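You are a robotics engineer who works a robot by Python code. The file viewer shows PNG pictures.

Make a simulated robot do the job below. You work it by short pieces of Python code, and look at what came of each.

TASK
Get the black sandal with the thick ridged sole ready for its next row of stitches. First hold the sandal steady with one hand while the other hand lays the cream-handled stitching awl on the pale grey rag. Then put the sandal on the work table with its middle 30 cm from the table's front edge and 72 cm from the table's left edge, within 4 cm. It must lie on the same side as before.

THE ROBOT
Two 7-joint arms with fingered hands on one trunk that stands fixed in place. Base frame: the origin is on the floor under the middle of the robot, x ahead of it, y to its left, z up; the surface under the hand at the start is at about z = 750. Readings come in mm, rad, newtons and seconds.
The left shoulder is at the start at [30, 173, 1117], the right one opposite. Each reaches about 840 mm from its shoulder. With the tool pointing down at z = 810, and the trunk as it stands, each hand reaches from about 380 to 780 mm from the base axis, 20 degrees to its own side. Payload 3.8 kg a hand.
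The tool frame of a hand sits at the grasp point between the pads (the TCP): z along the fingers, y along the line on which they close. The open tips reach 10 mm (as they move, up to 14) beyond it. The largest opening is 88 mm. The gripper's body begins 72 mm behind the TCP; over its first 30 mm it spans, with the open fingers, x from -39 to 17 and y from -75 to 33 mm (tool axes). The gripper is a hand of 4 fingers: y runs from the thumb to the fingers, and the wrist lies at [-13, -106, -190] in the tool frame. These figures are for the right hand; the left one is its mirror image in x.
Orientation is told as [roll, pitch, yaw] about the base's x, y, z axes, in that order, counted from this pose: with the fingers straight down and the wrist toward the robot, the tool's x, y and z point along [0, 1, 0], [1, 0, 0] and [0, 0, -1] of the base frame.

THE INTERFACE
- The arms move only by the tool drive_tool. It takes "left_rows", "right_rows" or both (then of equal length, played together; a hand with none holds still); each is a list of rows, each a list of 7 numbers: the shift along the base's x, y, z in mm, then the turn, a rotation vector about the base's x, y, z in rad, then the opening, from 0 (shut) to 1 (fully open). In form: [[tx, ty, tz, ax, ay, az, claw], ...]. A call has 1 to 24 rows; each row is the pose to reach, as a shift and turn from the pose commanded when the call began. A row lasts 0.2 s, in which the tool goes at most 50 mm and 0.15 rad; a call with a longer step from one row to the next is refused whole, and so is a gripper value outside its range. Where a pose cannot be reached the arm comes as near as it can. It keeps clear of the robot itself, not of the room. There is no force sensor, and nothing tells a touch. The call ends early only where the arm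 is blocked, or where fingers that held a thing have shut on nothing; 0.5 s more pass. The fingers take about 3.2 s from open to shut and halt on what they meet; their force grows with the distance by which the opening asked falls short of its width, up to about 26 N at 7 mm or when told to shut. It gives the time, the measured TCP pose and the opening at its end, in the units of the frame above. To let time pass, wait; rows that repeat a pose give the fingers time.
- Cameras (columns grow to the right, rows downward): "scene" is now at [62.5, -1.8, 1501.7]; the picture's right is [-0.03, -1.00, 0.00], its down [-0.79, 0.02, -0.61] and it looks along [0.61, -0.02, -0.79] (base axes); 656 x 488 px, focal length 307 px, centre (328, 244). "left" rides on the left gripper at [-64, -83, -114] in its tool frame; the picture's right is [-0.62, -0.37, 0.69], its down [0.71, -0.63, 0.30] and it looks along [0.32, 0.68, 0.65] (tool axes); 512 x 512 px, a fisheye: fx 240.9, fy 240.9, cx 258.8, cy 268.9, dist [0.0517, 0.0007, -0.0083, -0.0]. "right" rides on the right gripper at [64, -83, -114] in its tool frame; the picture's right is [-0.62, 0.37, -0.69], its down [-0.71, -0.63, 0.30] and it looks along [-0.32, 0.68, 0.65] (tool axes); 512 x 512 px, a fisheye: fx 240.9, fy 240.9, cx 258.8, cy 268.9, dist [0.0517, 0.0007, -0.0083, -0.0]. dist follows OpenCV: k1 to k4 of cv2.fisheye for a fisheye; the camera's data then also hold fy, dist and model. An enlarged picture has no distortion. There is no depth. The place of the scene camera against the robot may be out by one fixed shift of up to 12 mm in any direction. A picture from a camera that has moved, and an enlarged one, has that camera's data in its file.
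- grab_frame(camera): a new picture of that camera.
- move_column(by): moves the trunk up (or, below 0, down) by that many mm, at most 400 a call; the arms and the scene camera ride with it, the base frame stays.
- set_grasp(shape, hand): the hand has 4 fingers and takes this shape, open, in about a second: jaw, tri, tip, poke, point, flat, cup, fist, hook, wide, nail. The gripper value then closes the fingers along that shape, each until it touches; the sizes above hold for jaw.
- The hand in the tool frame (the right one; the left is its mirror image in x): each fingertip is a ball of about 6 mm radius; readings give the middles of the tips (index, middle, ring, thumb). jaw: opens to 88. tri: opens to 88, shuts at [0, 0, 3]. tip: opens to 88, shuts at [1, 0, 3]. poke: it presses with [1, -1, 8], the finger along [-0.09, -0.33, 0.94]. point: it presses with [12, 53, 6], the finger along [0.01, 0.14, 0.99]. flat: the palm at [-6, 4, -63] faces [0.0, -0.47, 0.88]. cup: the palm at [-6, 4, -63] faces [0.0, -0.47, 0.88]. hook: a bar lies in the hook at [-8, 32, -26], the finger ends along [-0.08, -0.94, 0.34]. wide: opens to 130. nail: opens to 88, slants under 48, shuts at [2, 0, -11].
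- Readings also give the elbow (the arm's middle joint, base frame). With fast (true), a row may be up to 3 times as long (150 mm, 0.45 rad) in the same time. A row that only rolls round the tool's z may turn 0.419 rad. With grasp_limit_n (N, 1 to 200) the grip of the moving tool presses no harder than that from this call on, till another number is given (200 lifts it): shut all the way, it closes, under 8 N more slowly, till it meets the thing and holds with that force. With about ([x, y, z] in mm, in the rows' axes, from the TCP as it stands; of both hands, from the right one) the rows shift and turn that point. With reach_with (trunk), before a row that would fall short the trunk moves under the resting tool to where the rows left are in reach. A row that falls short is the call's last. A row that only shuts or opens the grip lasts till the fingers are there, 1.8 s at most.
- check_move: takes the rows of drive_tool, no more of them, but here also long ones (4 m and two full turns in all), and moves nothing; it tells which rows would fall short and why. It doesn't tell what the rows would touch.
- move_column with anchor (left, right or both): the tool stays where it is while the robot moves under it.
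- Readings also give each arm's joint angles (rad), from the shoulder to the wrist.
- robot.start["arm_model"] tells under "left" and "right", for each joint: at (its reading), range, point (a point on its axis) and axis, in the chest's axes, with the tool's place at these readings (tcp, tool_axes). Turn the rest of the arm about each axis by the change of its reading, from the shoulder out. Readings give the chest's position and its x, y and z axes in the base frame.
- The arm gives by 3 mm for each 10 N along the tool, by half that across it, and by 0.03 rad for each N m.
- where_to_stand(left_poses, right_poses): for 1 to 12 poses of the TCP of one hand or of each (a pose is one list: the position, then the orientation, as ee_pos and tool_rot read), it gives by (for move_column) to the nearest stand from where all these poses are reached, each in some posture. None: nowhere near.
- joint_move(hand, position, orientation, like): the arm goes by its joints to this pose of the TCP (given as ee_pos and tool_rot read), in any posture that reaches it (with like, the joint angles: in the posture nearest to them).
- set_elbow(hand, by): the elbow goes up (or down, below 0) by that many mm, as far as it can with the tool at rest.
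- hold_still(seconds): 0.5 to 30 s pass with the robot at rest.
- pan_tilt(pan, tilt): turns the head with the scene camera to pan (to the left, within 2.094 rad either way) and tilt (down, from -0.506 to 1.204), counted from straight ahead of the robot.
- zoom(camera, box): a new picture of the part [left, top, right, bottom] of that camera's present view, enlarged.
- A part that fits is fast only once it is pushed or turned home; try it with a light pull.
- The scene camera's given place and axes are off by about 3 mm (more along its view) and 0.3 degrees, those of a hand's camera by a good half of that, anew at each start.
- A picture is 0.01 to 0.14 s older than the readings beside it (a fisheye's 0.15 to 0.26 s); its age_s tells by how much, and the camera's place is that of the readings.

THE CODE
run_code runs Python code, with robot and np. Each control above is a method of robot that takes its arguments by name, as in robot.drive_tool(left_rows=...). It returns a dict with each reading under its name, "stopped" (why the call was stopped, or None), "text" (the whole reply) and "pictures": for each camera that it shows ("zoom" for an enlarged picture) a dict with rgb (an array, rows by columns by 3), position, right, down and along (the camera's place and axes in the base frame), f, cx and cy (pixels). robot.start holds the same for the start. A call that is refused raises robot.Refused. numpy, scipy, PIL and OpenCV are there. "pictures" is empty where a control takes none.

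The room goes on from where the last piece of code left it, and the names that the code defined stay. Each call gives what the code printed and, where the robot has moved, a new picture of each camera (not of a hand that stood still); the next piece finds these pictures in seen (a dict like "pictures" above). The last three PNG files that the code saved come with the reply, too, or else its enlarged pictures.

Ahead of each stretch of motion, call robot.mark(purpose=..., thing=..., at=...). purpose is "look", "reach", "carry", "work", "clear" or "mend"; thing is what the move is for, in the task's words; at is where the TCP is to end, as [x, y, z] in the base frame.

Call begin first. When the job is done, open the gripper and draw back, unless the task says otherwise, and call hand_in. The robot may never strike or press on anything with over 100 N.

Request:
begin()

```text
The code runs in /workdir/runs/start0.
time: 0.0
left_ee_pos: [423.0, 397.0, 1014.7]
left_tool_rot: [0.001, -0.001, 0.0]
left_gripper_width: 87.7
left_shape: jaw
left_fingertips: [[-4.9, 49.2, 2.6], [9.0, 50.3, 2.7], [23.4, 50.7, 0.1], [0.1, -50.2, 1.3]]
left_joint angles: [1.059, 0.176, 0.52, 2.056, 0.059, 0.215, -0.75]
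left_elbow: [90.9, 343.6, 1384.9]
right_ee_pos: [599.4, -78.6, 1037.8]
right_tool_rot: [0.0, 0.0, 0.002]
right_gripper_width: 87.6
right_shape: jaw
right_fingertips: [[4.6, 48.9, 1.7], [-8.9, 50.1, 2.7], [-22.8, 49.9, -0.1], [0.1, -49.9, 1.1]]
right_joint angles: [-0.726, 0.775, -0.726, 1.597, 0.072, 0.33, 0.129]
right_elbow: [229.3, -110.5, 1366.6]
trunk travel left (down, up): [-124.0, 466.0]
chest position: [1.1, -1.3, 1117.4]
chest axes: [[1.0, 0.0, -0.0003], [0.0, 1.0, -0.0001], [0.0003, 0.0001, 1.0]]
head pan, tilt: [-0.024, 0.913]
at 0 s; pictures: scene, right, left
```

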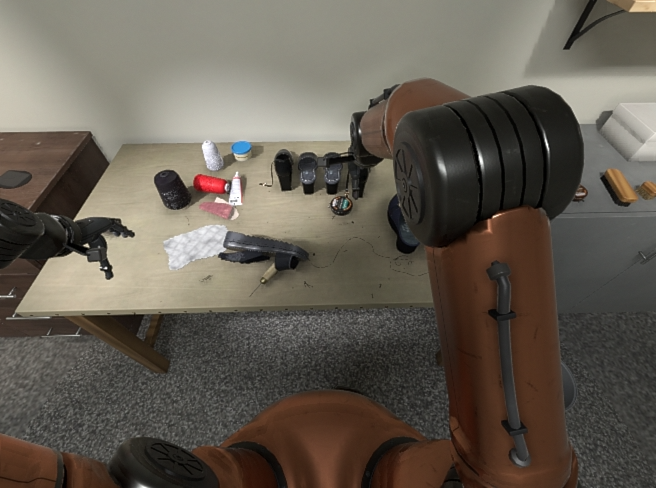

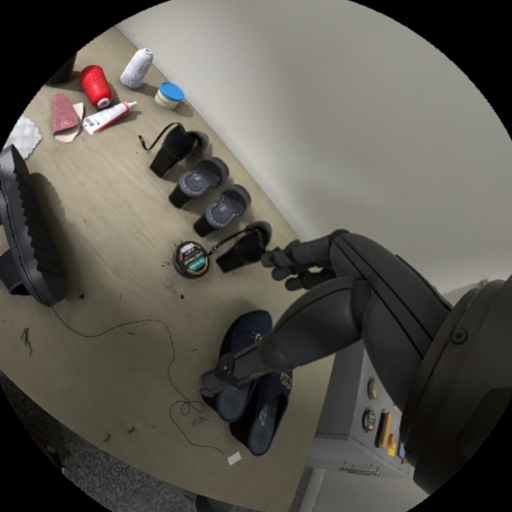

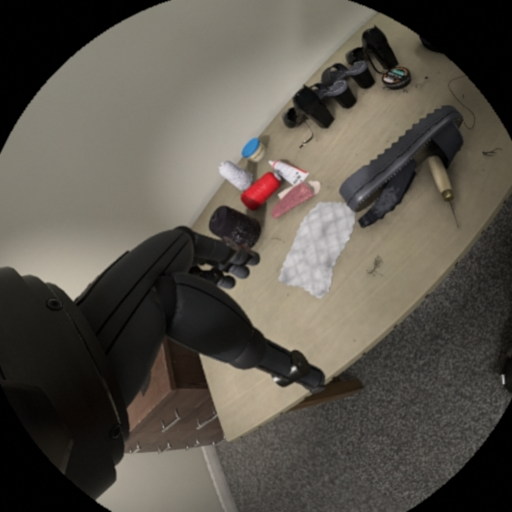

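```python
from PIL import Image
import cv2, json
print(robot.start.keys())
for k,v in robot.start['pictures'].items():
    print(k,{kk:vv for kk,vv in v.items() if kk!='rgb'})
print(robot.start['arm_model'])
z1=robot.zoom(camera='scene',box=[205,205,325,305])['pictures']['zoom']
z2=robot.zoom(camera='left',box=[330,85,490,245])['pictures']['zoom']
z3=robot.zoom(camera='right',box=[0,130,130,330])['pictures']['zoom']
for z in (z1,z2,z3): print(z['rgb'].shape,{kk:vv for kk,vv in z.items() if kk!='rgb'})
```

```text
dict_keys(['stopped', 'text', 'time', 'left_ee_pos', 'left_tool_rot', 'left_gripper_width', 'left_shape', 'left_fingertips', 'left_joint angles', 'left_elbow', 'right_ee_pos', 'right_tool_rot', 'right_gripper_width', 'right_shape', 'right_fingertips', 'right_joint angles', 'right_elbow', 'trunk travel left (down, up)', 'chest position', 'chest axes', 'head pan, tilt', 'pictures', 'arm_model'])
scene {'position': array([  62.5,   -1.8, 1501.7]), 'right': array([-2.500e-02, -9.997e-01,  1.000e-04]), 'down': array([-0.791 ,  0.0197, -0.6114]), 'along': array([ 0.6113, -0.0154, -0.7913]), 'f': 307.0, 'cx': 328.0, 'cy': 244.0, 'age_s': 0.097}
right {'position': array([ 516.7,  -12. , 1153.6]), 'right': array([ 0.3691, -0.6186,  0.6936]), 'down': array([-0.63  , -0.7151, -0.3026]), 'along': array([ 0.6832, -0.3254, -0.6537]), 'f': 240.9, 'cx': 258.8, 'cy': 268.9, 'fy': 240.9, 'dist': array([ 0.0517,  0.0007, -0.0083, -0.    ]), 'model': 'fisheye', 'age_s': 0.173}
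left {'position': array([ 338.4,  333. , 1129.4]), 'right': array([-0.3681, -0.6195, -0.6934]), 'down': array([-0.6292,  0.715 , -0.3047]), 'along': array([ 0.6846,  0.3241, -0.653 ]), 'f': 240.9, 'cx': 258.8, 'cy': 268.9, 'fy': 240.9, 'dist': array([ 0.0517,  0.0007, -0.0083, -0.    ]), 'model': 'fisheye', 'age_s': 0.235}
{'left': {'at': [1.06011, 0.17715, 0.52063, 2.05635, 0.05882, 0.21537, -0.75014], 'range': [[-2.25147, 2.25147], [-1.46608, 2.05949], [-2.56563, 2.56563], [0.03491, 2.56563], [-2.86234, 2.86234], [-2.00713, 2.00713], [-3.00197, 3.00197]], 'point': [[29.8, 119.1, -148.3], [29.7, 173.3, 0.3], [38.0, 219.9, 84.6], [87.6, 343.5, 270.2], [172.3, 379.5, 227.1], [316.6, 409.0, 88.3], [358.7, 409.0, 32.4]], 'axis': [[-0.0002, 0.3428, 0.9394], [-0.8724, 0.4592, -0.1678], [-0.0859, -0.4819, -0.872], [-0.5175, 0.7695, -0.3742], [-0.7129, -0.1458, 0.6859], [-0.5444, 0.7316, -0.4103], [-0.602, -0.0002, 0.7985]], 'slides': [False, False, False, False, False, False, False], 'tcp': [422.5, 396.4, -101.5], 'tool_axes': [[0.0, 1.0, 0.0002], [1.0, 0.0, 0.0003], [0.0003, 0.0002, -1.0]]}, 'right': {'at': [-0.72693, 0.77475, -0.72606, 1.5975, 0.07208, 0.33057, 0.12933], 'range': [[-2.25147, 2.25147], [-1.46608, 2.05949], [-2.56563, 2.56563], [0.03491, 2.56563], [-2.86234, 2.86234], [-2.00713, 2.00713], [-3.00197, 3.00197]], 'point': [[29.8, -119.3, -148.3], [29.7, -173.6, 0.2], [80.3, -155.0, 80.6], [228.0, -110.1, 249.0], [326.1, -99.3, 224.5], [493.3, -90.9, 110.8], [535.4, -90.9, 54.9]], 'axis': [[0.0002, 0.343, -0.9393], [-0.6646, 0.7019, 0.2561], [0.5226, 0.1916, 0.8308], [-0.1423, 0.9804, -0.1365], [0.8265, 0.0418, -0.5615], [-0.1028, 0.9917, -0.0774], [0.6021, 0.0001, -0.7985]], 'slides': [False, False, False, False, False, False, False], 'tcp': [599.3, -78.2, -78.9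], 'tool_axes': [[0.0002, 1.0, 0.0002], [1.0, -0.0002, 0.0003], [0.0003, 0.0002, -1.0]]}}
(488, 656, 3) {'position': array([  62.5,   -1.8, 1501.7]), 'right': array([-2.500e-02, -9.997e-01,  1.000e-04]), 'down': array([-0.791 ,  0.0197, -0.6114]), 'along': array([ 0.6113, -0.0154, -0.7913]), 'f': 1498.1, 'cx': 635.4, 'cy': 190.3, 'age_s': 0.097}
(512, 512, 3) {'position': array([ 338.4,  333. , 1129.4]), 'right': array([-0.3681, -0.6195, -0.6934]), 'down': array([-0.6292,  0.715 , -0.3047]), 'along': array([ 0.6846,  0.3241, -0.653 ]), 'f': 250.7, 'cx': -25.8, 'cy': 537.4, 'age_s': 0.235}
(512, 512, 3) {'position': array([ 516.7,  -12. , 1153.6]), 'right': array([ 0.3691, -0.6186,  0.6936]), 'down': array([-0.63  , -0.7151, -0.3026]), 'along': array([ 0.6832, -0.3254, -0.6537]), 'f': 200.9, 'cx': 430.5, 'cy': 430.5, 'age_s': 0.173}
at 0 s; pictures: 002_zoom.png, 003_zoom.png, 004_zoom.png
```

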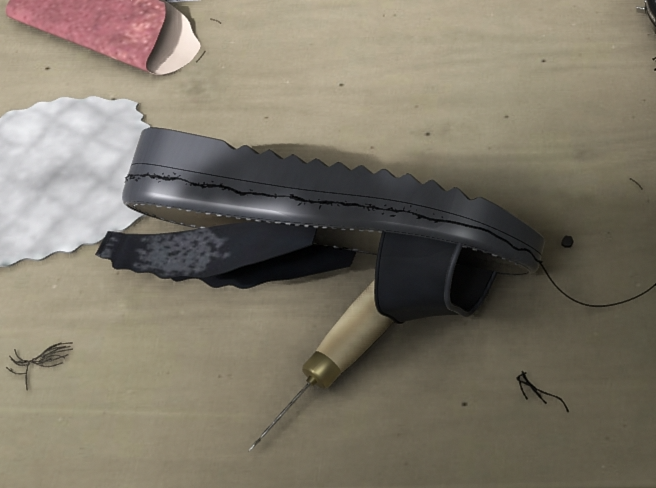

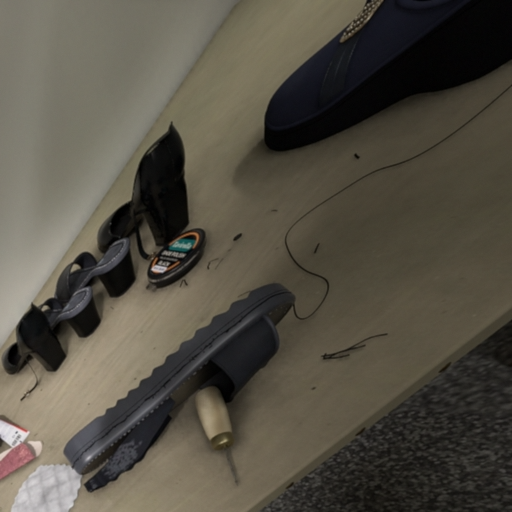

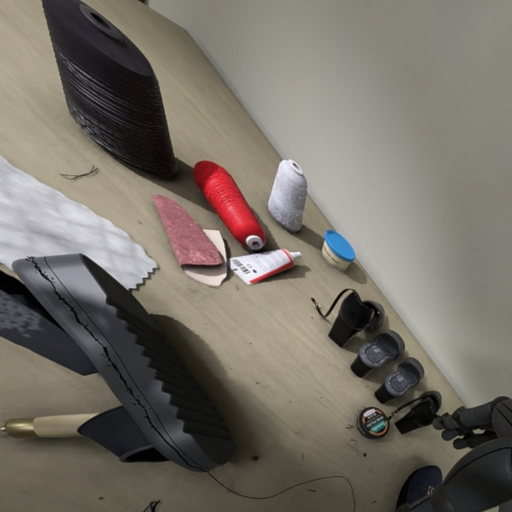

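```python
def zoom(cam,box,name=None,gamma=0.7,scale=1.5):
    z=robot.zoom(camera=cam,box=box)['pictures']['zoom']
    if name:
        im=(255*(z['rgb']/255.)**gamma).astype(np.uint8)
        I=Image.fromarray(im); I=I.resize((int(I.width*scale),int(I.height*scale)),Image.LANCZOS); I.save(name)
    return z
za=zoom('scene',[240,245,310,297],'a.png',scale=2)
zb=zoom('left',[405,140,475,232],'b.png',scale=2)
zc=zoom('right',[0,215,75,315],'c.png',scale=2)
```

```text
at 0 s; pictures: a.png, b.png, c.png
```

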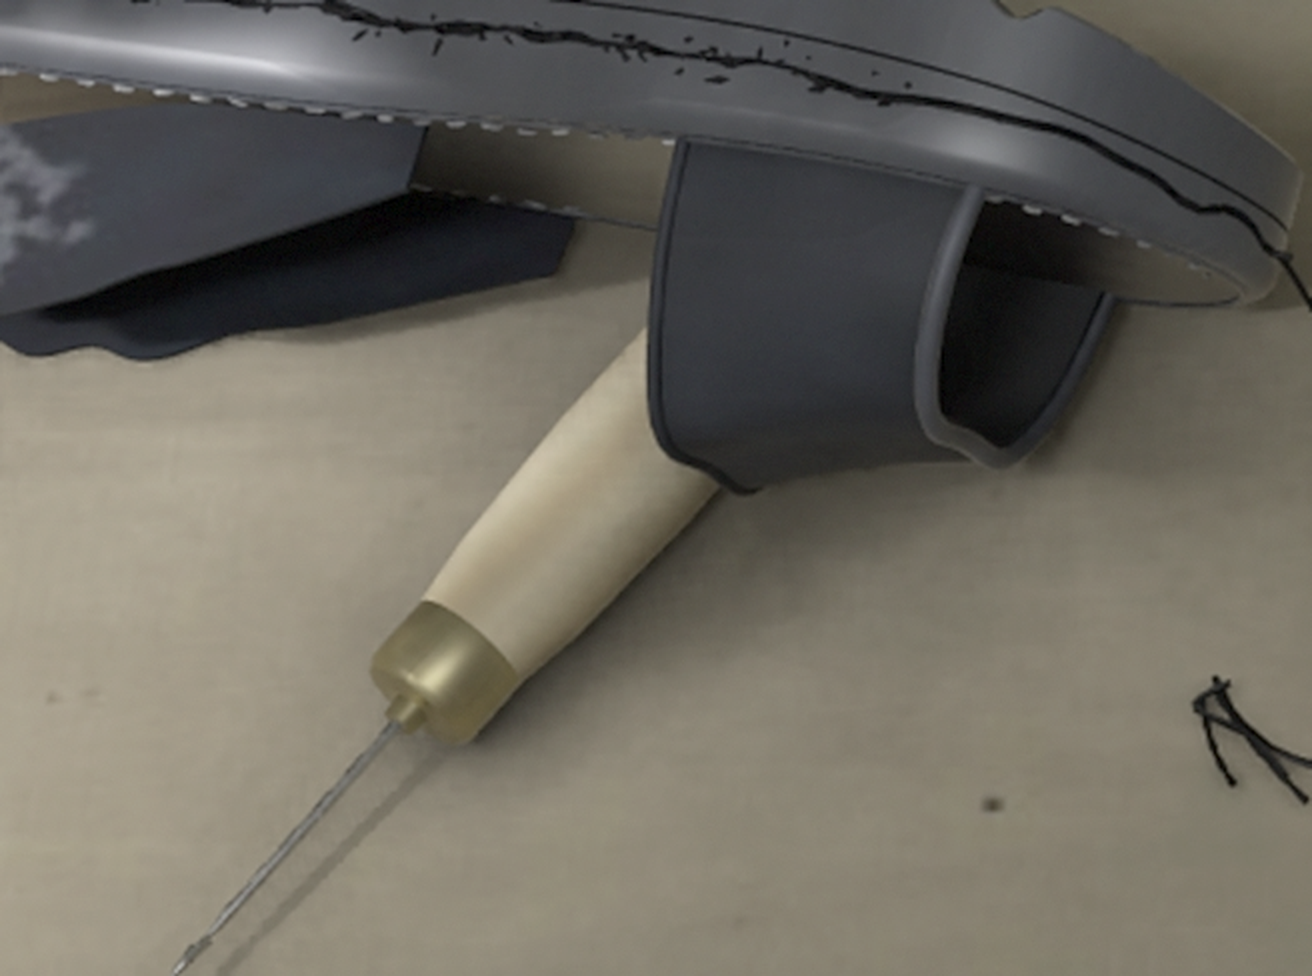

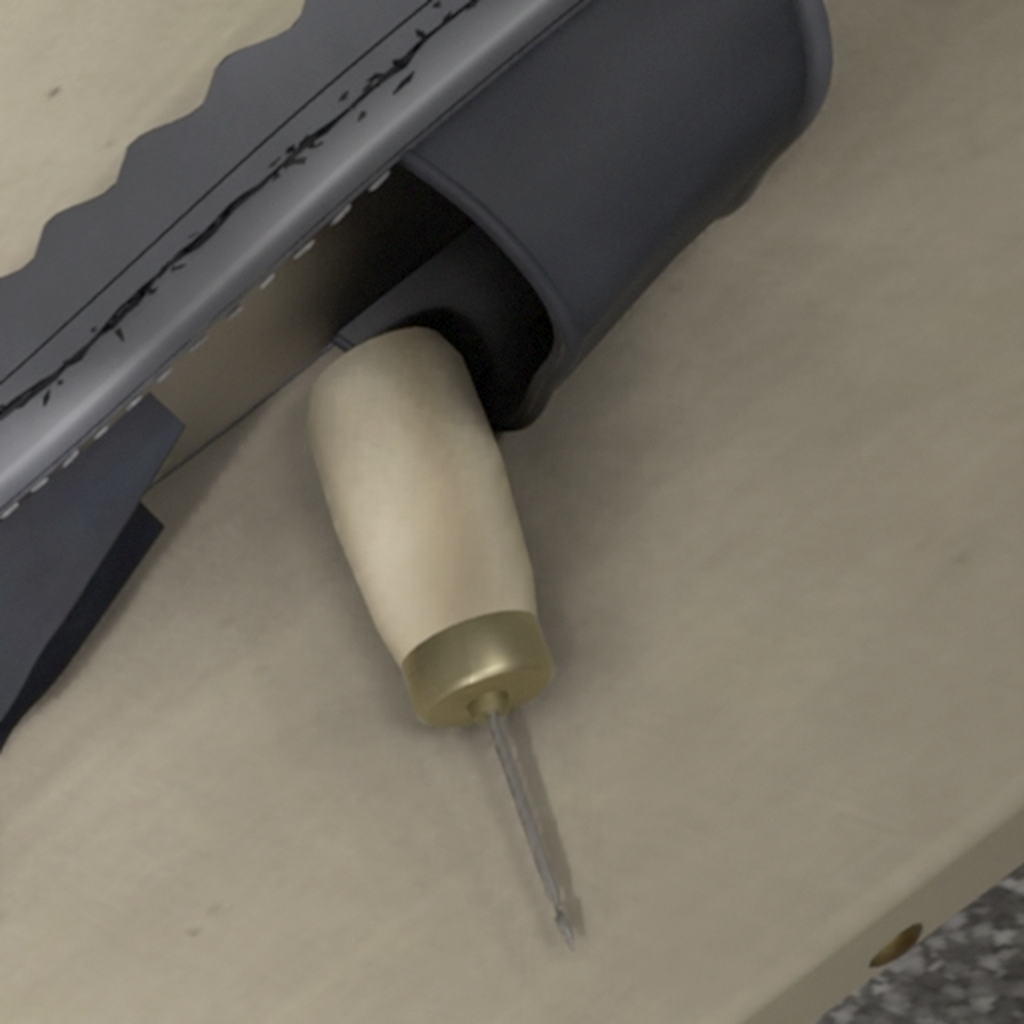

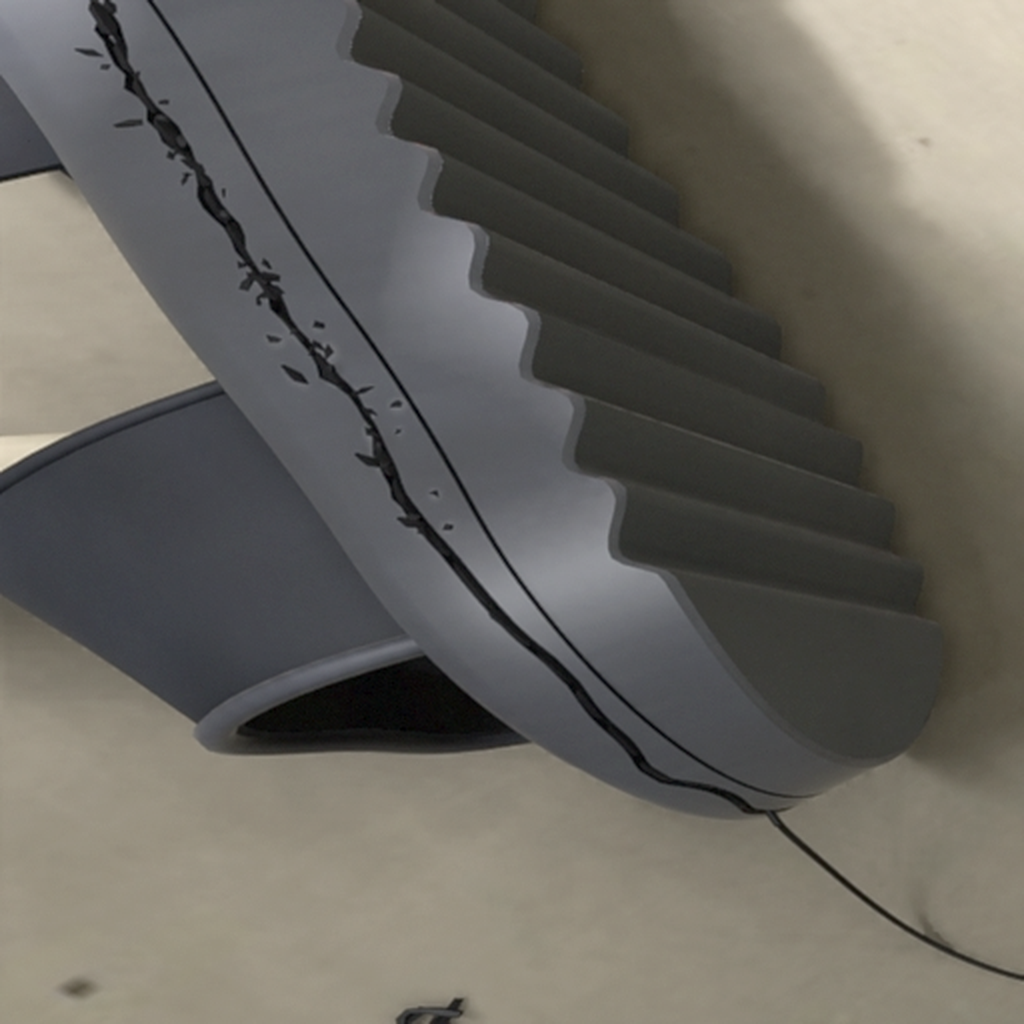

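```python
np.set_printoptions(precision=2,suppress=True,linewidth=150)
def ray(p,u,v,s=1):
    if s!=1: u=(u+.5)/s-.5; v=(v+.5)/s-.5
    if p.get('model')=='fisheye':
        K=np.array([[p['f'],0,p['cx']],[0,p['fy'],p['cy']],[0,0,1]])
        x,y=cv2.fisheye.undistortPoints(np.array([[[u,v]]],float),K,np.array(p['dist'],float))[0,0]
    else:
        x=(u-p['cx'])/p['f']; y=(v-p['cy'])/p['f']
    d=x*np.array(p['right'])+y*np.array(p['down'])+np.array(p['along'])
    return np.array(p['position'],float),d/np.linalg.norm(d)
def onz(r,z):
    o,d=r; return o+d*(z-o[2])/d[2]
def tri(*rs):
    A=np.zeros((3,3));b=np.zeros(3)
    for o,d in rs:
        M=np.eye(3)-np.outer(d,d);A+=M;b+=M@o
    X=np.linalg.solve(A,b)
    return X,np.array([np.linalg.norm(np.cross(X-o,d)) for o,d in rs])
def proj(p,X):
    X=np.atleast_2d(X)-np.array(p['position'])
    c=np.stack([X@np.array(p['right']),X@np.array(p['down']),X@np.array(p['along'])],1)
    if p.get('model')=='fisheye':
        r=np.hypot(c[:,0],c[:,1]); th=np.arctan2(r,c[:,2]); k=p['dist']
        td=th*(1+k[0]*th**2+k[1]*th**4+k[2]*th**6+k[3]*th**8)
        return np.stack([p['cx']+p['f']*td*c[:,0]/r,p['cy']+p['fy']*td*c[:,1]/r],1)
    return np.stack([p['cx']+p['f']*c[:,0]/c[:,2],p['cy']+p['f']*c[:,1]/c[:,2]],1)
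print('needle base',tri(ray(za,398,725,2),ray(zb,493,712,2)))
print('needle tip',tri(ray(z1,250,451),ray(zb,571,948,2)))
print('strap top rear corner',tri(ray(za,680,140,2),ray(zb,405,156,2),ray(zc,217,383,2)))
print('spot',tri(ray(za,992,804,2),ray(zc,77,988,2),ray(z2,313,388)))
print('thread exit',tri(ray(za,1285,257,2),ray(zc,770,814,2)))
zd=zoom('scene',[0,260,110,342],'a.png',scale=1.5)
ze=zoom('left',[185,380,285,480],'b.png',scale=1.5)
zf=zoom('scene',[0,120,340,340],'c.png',scale=2,gamma=1)
```

```text
needle base (array([497.56, 171.2 , 766.07]), array([0.01, 0.01]))
needle tip (array([458.31, 200.52, 761.13]), array([0.22, 0.22]))
strap top rear corner (array([553.14, 124.23, 833.65]), array([1.  , 1.17, 0.88]))
spot (array([488.14,  83.52, 755.  ]), array([1.14, 0.96, 0.37]))
thread exit (array([550.55,  39.26, 805.31]), array([0.48, 0.48]))
at 0 s; pictures: a.png, b.png, c.png
```

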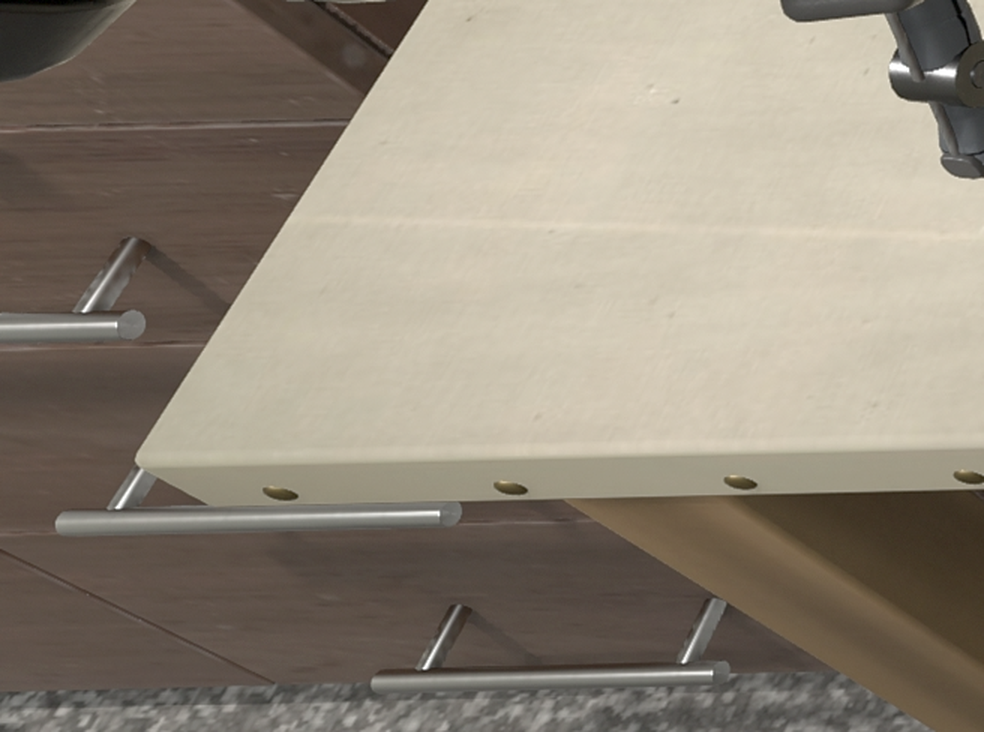

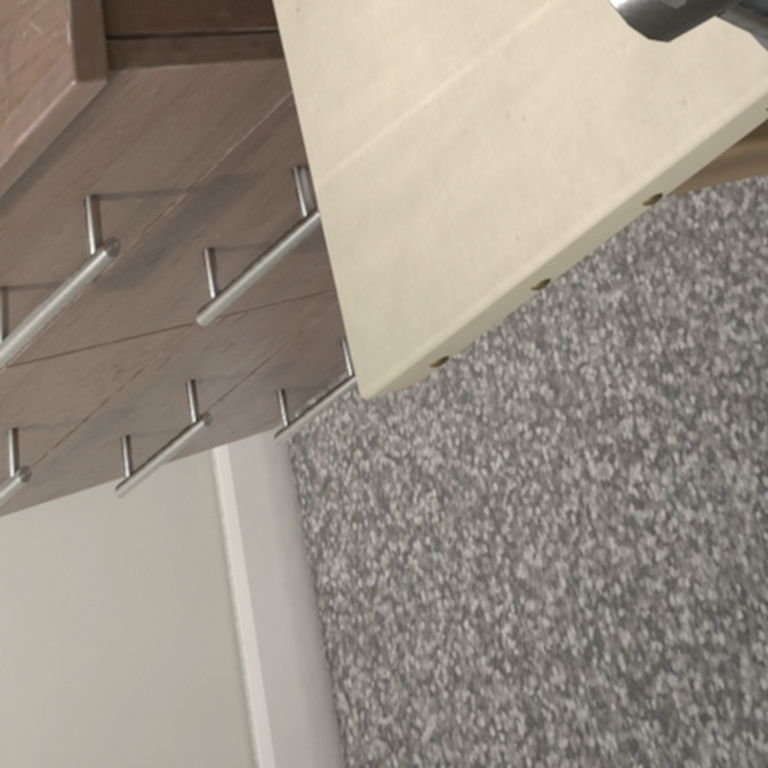

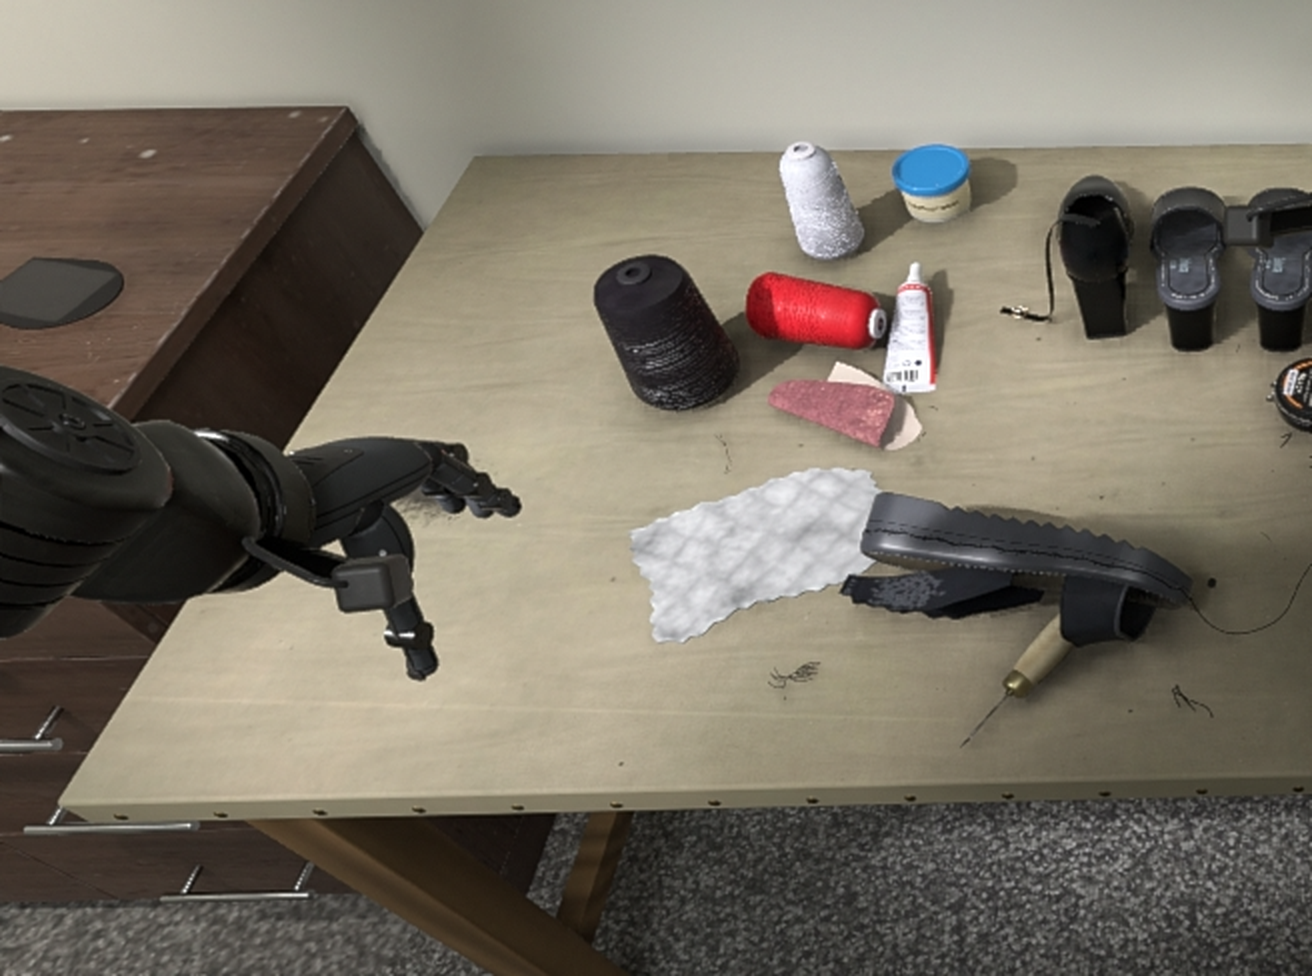

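```python
print('corner',tri(ray(zd,135,459,1.5),ray(ze,361,396,1.5)))
print('nail1',tri(ray(zd,280,493,1.5),ray(ze,439,361,1.5)))
print('nail3',tri(ray(zd,740,482,1.5),ray(ze,653,199,1.5)))
for Z in (750,753):
    print(Z,'FL',onz(ray(zf,59,803,2),Z),'BL',onz(ray(zf,475,156,2),Z),'F',onz(ray(zf,1300,776,2),Z),'B',onz(ray(zf,1300,144,2),Z), onz(ray(ze,361,396,1.5),Z))
print('pebble',tri(ray(z1,567,241),ray(z3,255,458)))
print('spot L/R only',tri(ray(zc,77,988,2),ray(z2,313,388)))
def topview(p,Z,xr,yr,res=1.5,gamma=.8,grid=50):
    xs=np.arange(xr[1],xr[0],-1/res); ys=np.arange(yr[1],yr[0],-1/res)
    XX,YY=np.meshgrid(xs,ys,indexing='ij')
    uv=proj(p,np.stack([XX.ravel(),YY.ravel(),np.full(XX.size,Z)],1)).astype(np.float32)
    im=cv2.remap(p['rgb'],uv[:,0].reshape(XX.shape),uv[:,1].reshape(XX.shape),cv2.INTER_CUBIC)
    im=np.ascontiguousarray((255*(im/255.)**gamma).astype(np.uint8))
    for x in range(int(np.ceil(xr[0]/grid)*grid),int(xr[1]),grid):
        r=int((xr[1]-x)*res); im[r:r+1,::3]=(0,255,255); cv2.putText(im,str(x),(2,r-2),0,.45,(255,0,0),1)
    for y in range(int(np.ceil(yr[0]/grid)*grid),int(yr[1]),grid):
        c=int((yr[1]-y)*res); im[::3,c:c+1]=(0,255,255); cv2.putText(im,str(y),(c+2,12),0,.45,(255,0,0),1)
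    return im
zg=zoom('scene',[140,150,380,329])
Image.fromarray(topview(zg,752,(380,900),(-150,550),1.8)).save('a.png')
Image.fromarray(topview(robot.start['pictures']['left'],752,(380,900),(-150,550),1.8)).save('b.png')
Image.fromarray(topview(robot.start['pictures']['right'],752,(380,900),(-350,350),1.8)).save('c.png')
```

```text
corner (array([436.59, 812.27, 754.03]), array([0.03, 0.03]))
nail1 (array([434.25, 783.79, 734.14]), array([0.06, 0.06]))
nail3 (array([433.38, 645.4 , 736.27]), array([0.25, 0.25]))
750 FL [438.27 816.29 750.  ] BL [1187.82  818.36  750.  ] F [437.33 -34.88 750.  ] B [1187.8  -66.8  750. ] [437.63 817.37 750.  ]
753 FL [436.77 813.02 753.  ] BL [1183.33  815.09  753.  ] F [435.83 -34.75 753.  ] B [1183.31  -66.54  753.  ] [436.84 813.54 753.  ]
pebble (array([601.04,  25.27, 754.71]), array([1.37, 1.37]))
spot L/R only (array([488.2 ,  82.74, 754.08]), array([0.02, 0.02]))
at 0 s; pictures: a.png, b.png, c.png
```

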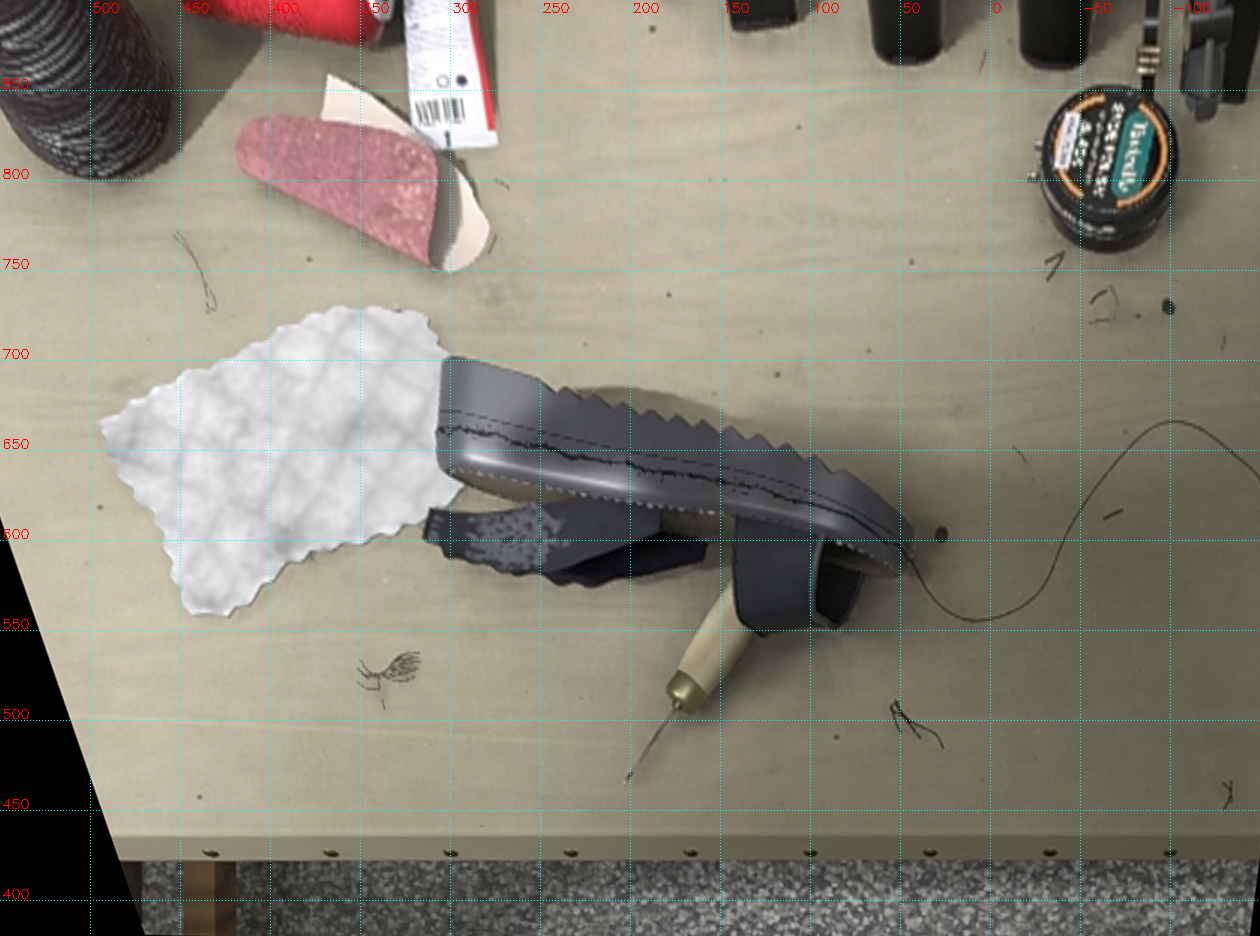

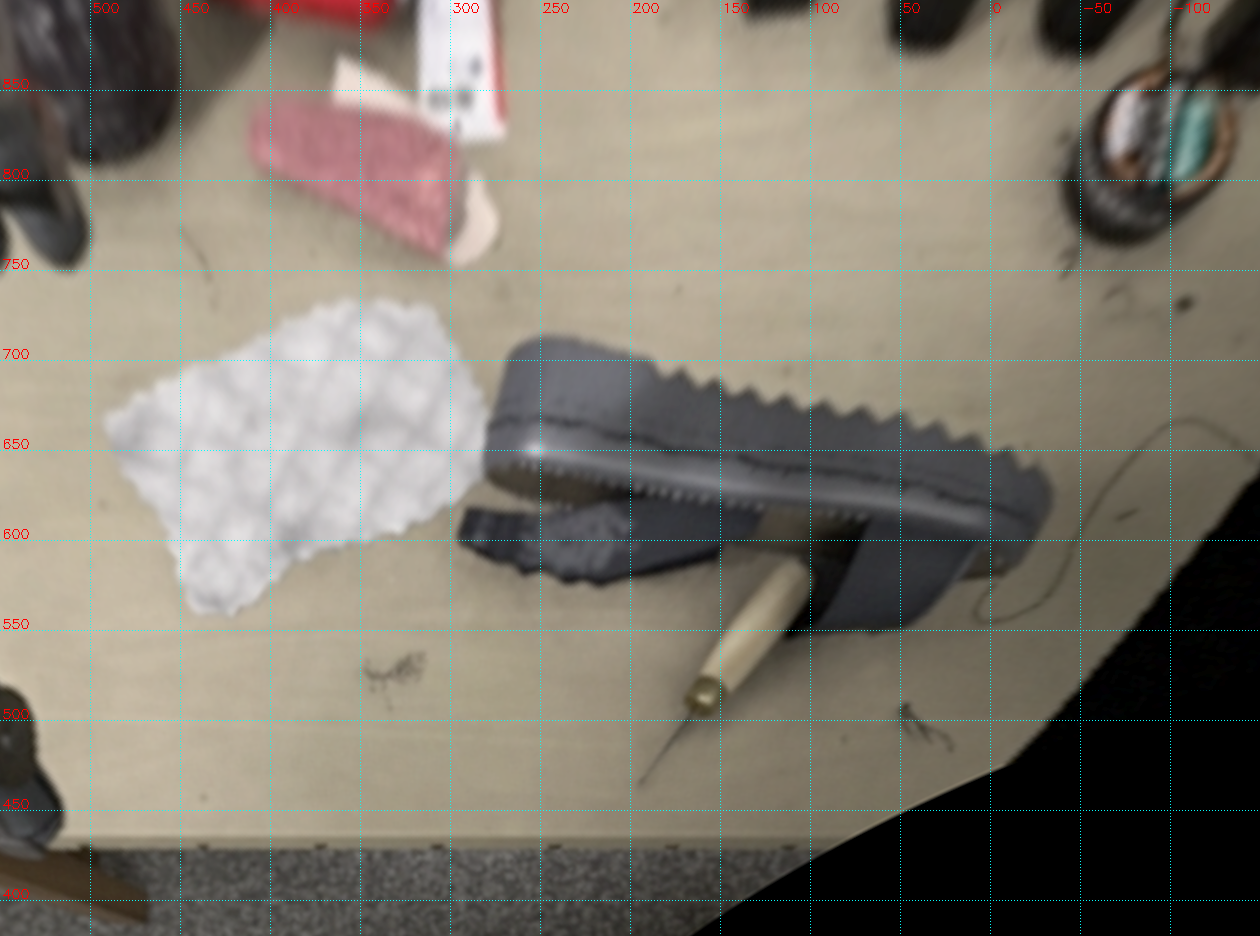

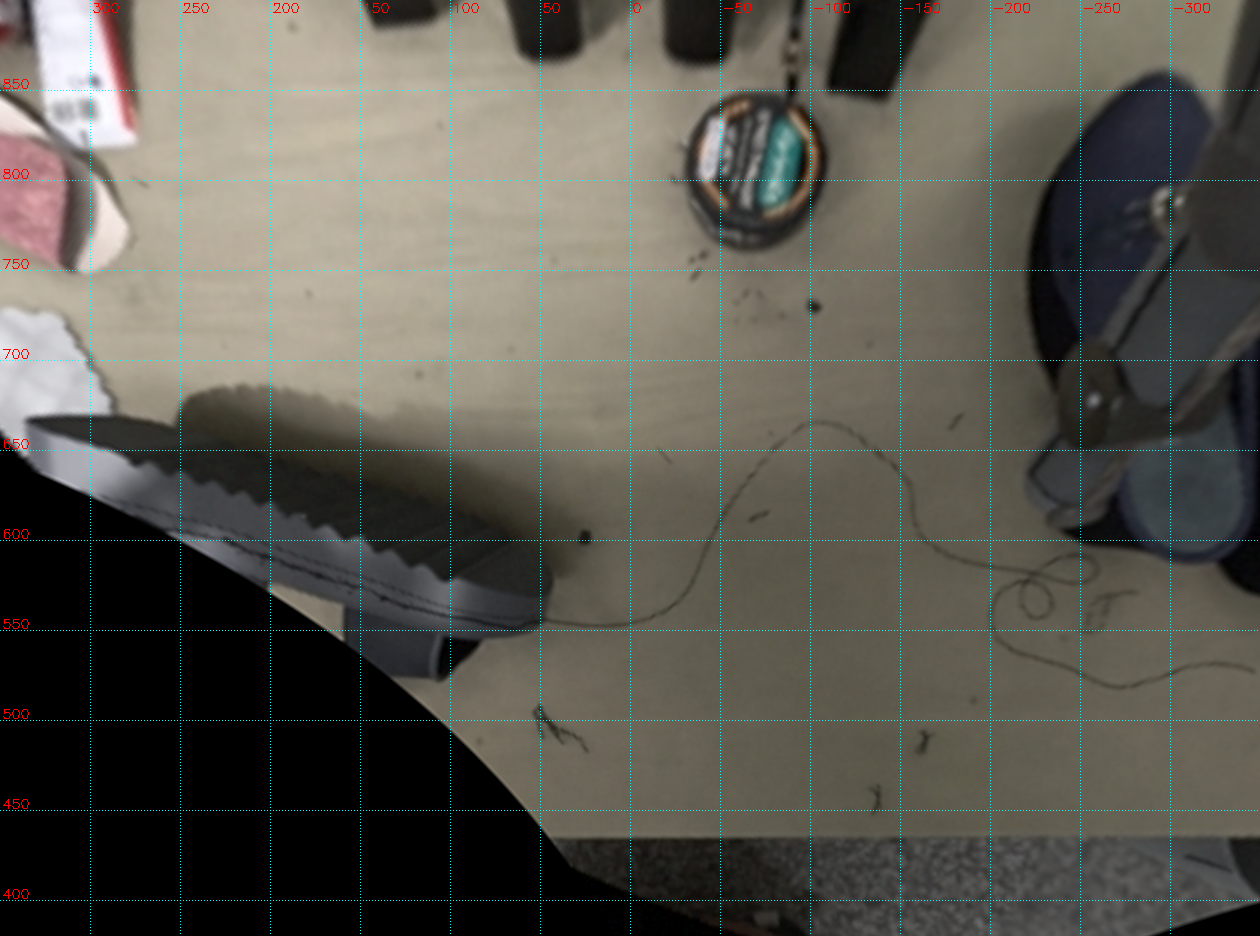

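```python
zs=zoom('scene',[212,218,316,295],'a.png',scale=2)
zl=zoom('left',[335,100,470,235],'b.png',scale=2.4)
zr=zoom('right',[0,140,75,315],'c.png',scale=2.4)
```

```text
at 0 s; pictures: a.png, b.png, c.png
```

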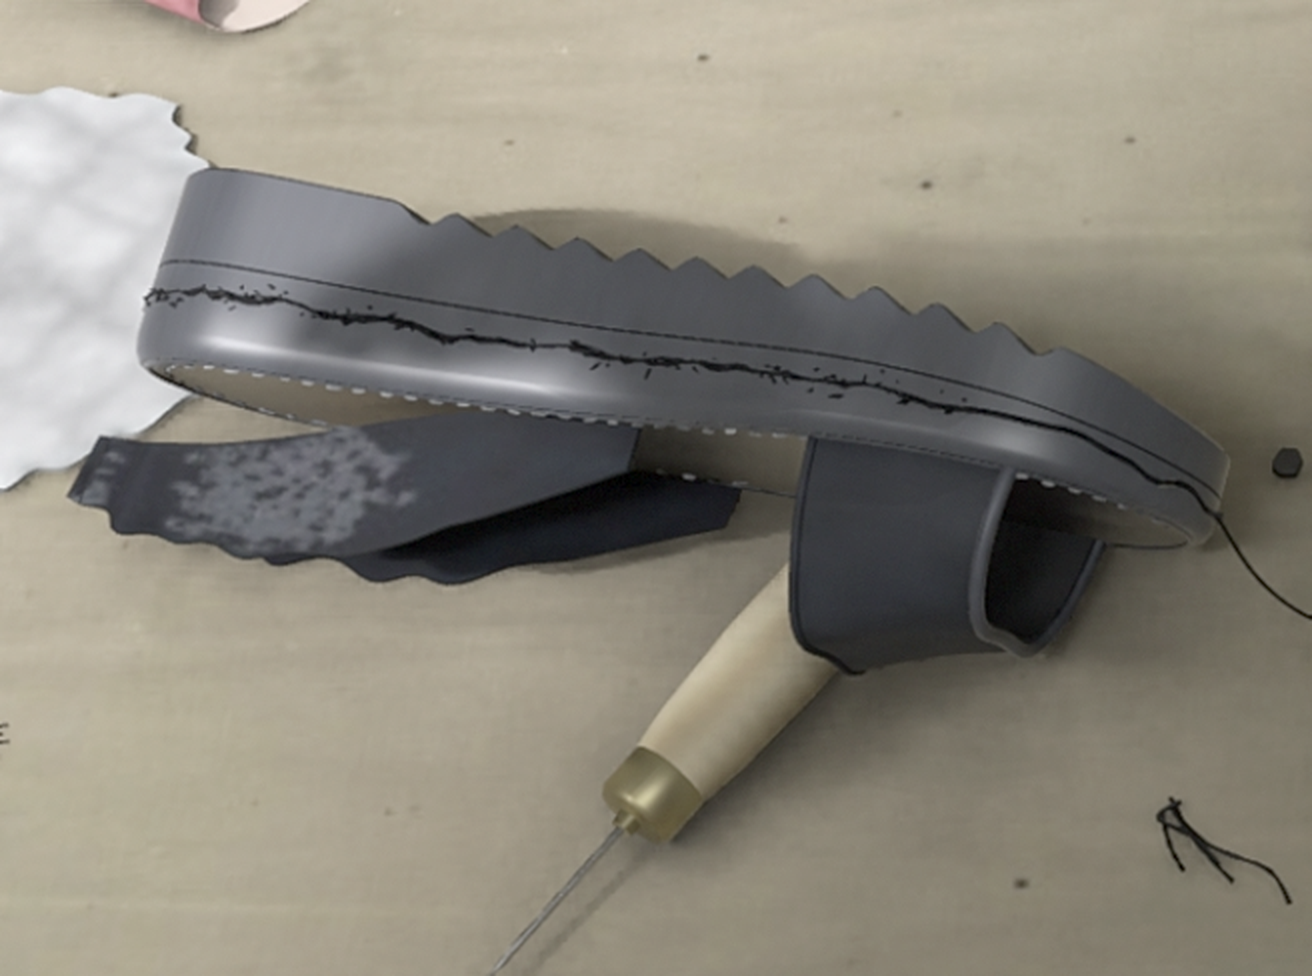

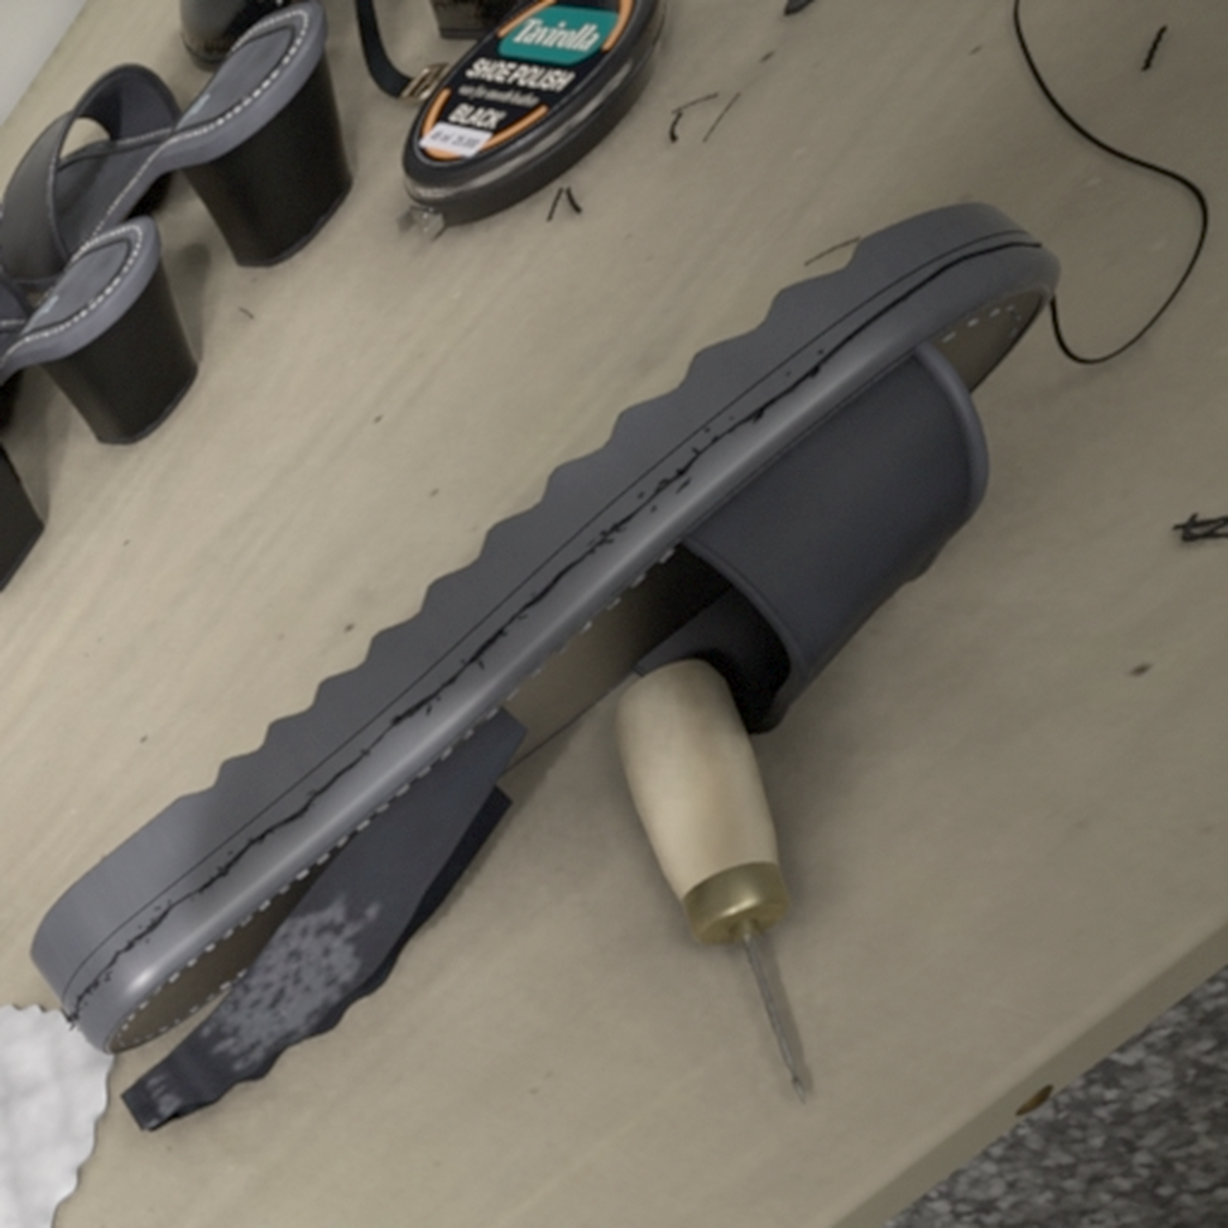

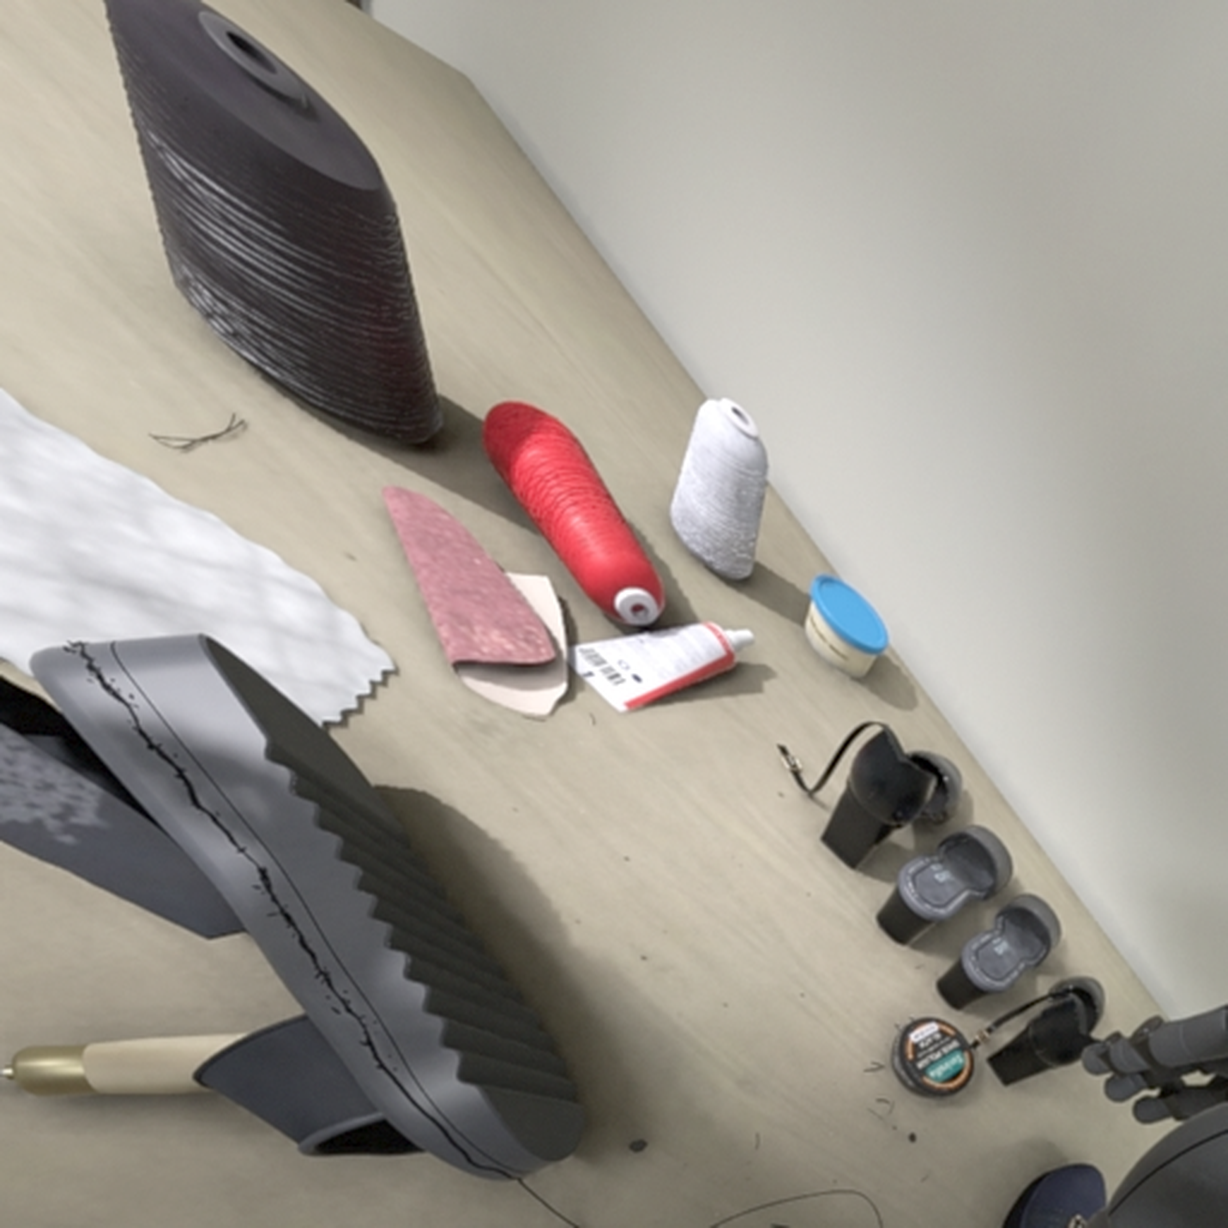

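```python
S=lambda u,v:ray(zs,u,v,2); L=lambda u,v:ray(zl,u,v,2.4); R_=lambda u,v:ray(zr,u,v,2.4)
print('specks')
print(tri(S(926,185),L(349,628),R_(644,958)))
print(tri(S(703,58),L(144,739),R_(627,859)))
print(tri(S(1130,140),L(434,493),R_(725,1005)))
print(tri(S(1021,884),L(1141,669)))
print('LR',tri(L(349,628),R_(644,958)),tri(L(144,739),R_(627,859)))
sr=[(396,201),(457,213),(517,226),(578,238),(640,249),(696,257),(754,265),(815,275),(877,287),(938,304),(998,323),(1060,348)]
lr=[(180,798),(222,762),(271,723),(322,681),(376,635),(432,585),(490,529),(555,470),(623,412),(698,353),(779,293),(862,238)]
print('ridges')
for a,b in zip(sr,lr): print(tri(S(*a),L(*b)))
print('strap rear top',tri(S(808,437),L(680,545),R_(305,1014)))
print('strap front top',tri(S(1010,470),L(922,343),R_(384,1115)))
print('heel strap front corner',tri(S(630,469),L(527,732),R_(209,938)))
print('heel strap lower front corner',tri(S(726,526),L(512,802)))
print('heel strap end',tri(S(101,437),L(122,1097)),tri(S(68,496),L(141,1130)))
print('thread heel',tri(S(147,299),L(73,1024),R_(68,647)))
print('thread blob',tri(S(575,346),L(395,722)))
print('strap kink',tri(S(803,647),L(797,668),R_(196,1076)))
print('strap kink2',tri(S(855,673),L(765,731)))
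print('ferrule',tri(S(620,826),L(748,935),R_(5,1073)))
# stitches on footbed
for u,v in [(700,429),(600,421),(500,410),(400,395),(300,380),(220,368),(160,372)]:
    print((u,v),onz(S(u,v),822))
print('butt', onz(L(668,685),768), onz(ray(zb,380,365,2),768))
```

```text
specks
(array([689.16, 116.31, 755.59]), array([1.22, 0.88, 1.13]))
(array([733.13, 176.25, 756.01]), array([1.28, 0.82, 1.15]))
(array([702.49,  65.63, 755.81]), array([1.12, 0.81, 1.11]))
(array([487.01,  84.44, 757.12]), array([0.19, 0.19]))
LR (array([689.66, 115.65, 755.39]), array([0.76, 0.76])) (array([733.65, 175.66, 756.01]), array([0.72, 0.72]))
ridges
(array([617.38, 221.7 , 837.64]), array([0.42, 0.42]))
(array([614.3 , 207.91, 837.22]), array([0.13, 0.13]))
(array([609.28, 193.81, 838.19]), array([0.25, 0.25]))
(array([604.5 , 179.61, 839.31]), array([0.33, 0.33]))
(array([599.69, 165.23, 840.86]), array([0.4, 0.4]))
(array([593.89, 151.85, 844.48]), array([0.63, 0.63]))
(array([588.48, 138.27, 848.29]), array([0.47, 0.47]))
(array([582.96, 124.3 , 851.37]), array([0.44, 0.44]))
(array([577.99, 110.49, 853.04]), array([0.45, 0.45]))
(array([572.13,  97.03, 854.3 ]), array([0.4, 0.4]))
(array([565.92,  83.92, 855.19]), array([0.46, 0.46]))
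(array([560.3 ,  70.76, 853.72]), array([0.27, 0.27]))
strap rear top (array([553.42, 125.14, 832.85]), array([0.97, 1.11, 0.7 ]))
strap front top (array([540.49,  80.61, 838.18]), array([1.19, 0.88, 0.98]))
heel strap front corner (array([557.54, 166.69, 817.62]), array([0.23, 1.24, 1.12]))
heel strap lower front corner (array([581.14, 156.71, 761.5 ]), array([0.13, 0.13]))
heel strap end (array([590.21, 295.52, 788.42]), array([0.4, 0.4])) (array([575.1 , 300.31, 787.57]), array([0.1, 0.1]))
thread heel (array([612.64, 285.94, 806.95]), array([3.06, 1.96, 2.5 ]))
thread blob (array([582.07, 179.46, 829.69]), array([0.19, 0.19]))
strap kink (array([522.45, 129.36, 803.18]), array([2.15, 0.96, 2.06]))
strap kink2 (array([536.33, 122.9 , 767.19]), array([0.03, 0.03]))
ferrule (array([498.49, 171.08, 765.37]), array([0.84, 0.75, 0.5 ]))
(700, 429) [564.77 151.77 822.  ]
(600, 421) [567.48 173.76 822.  ]
(500, 410) [571.01 195.91 822.  ]
(400, 395) [575.66 218.33 822.  ]
(300, 380) [580.33 240.87 822.  ]
(220, 368) [584.09 259.   822.  ]
(160, 372) [583.31 272.01 822.  ]
butt [567.52 117.6  768.  ] [567.19 118.23 768.  ]
at 0 s; pictures: none, as the robot has not moved
```

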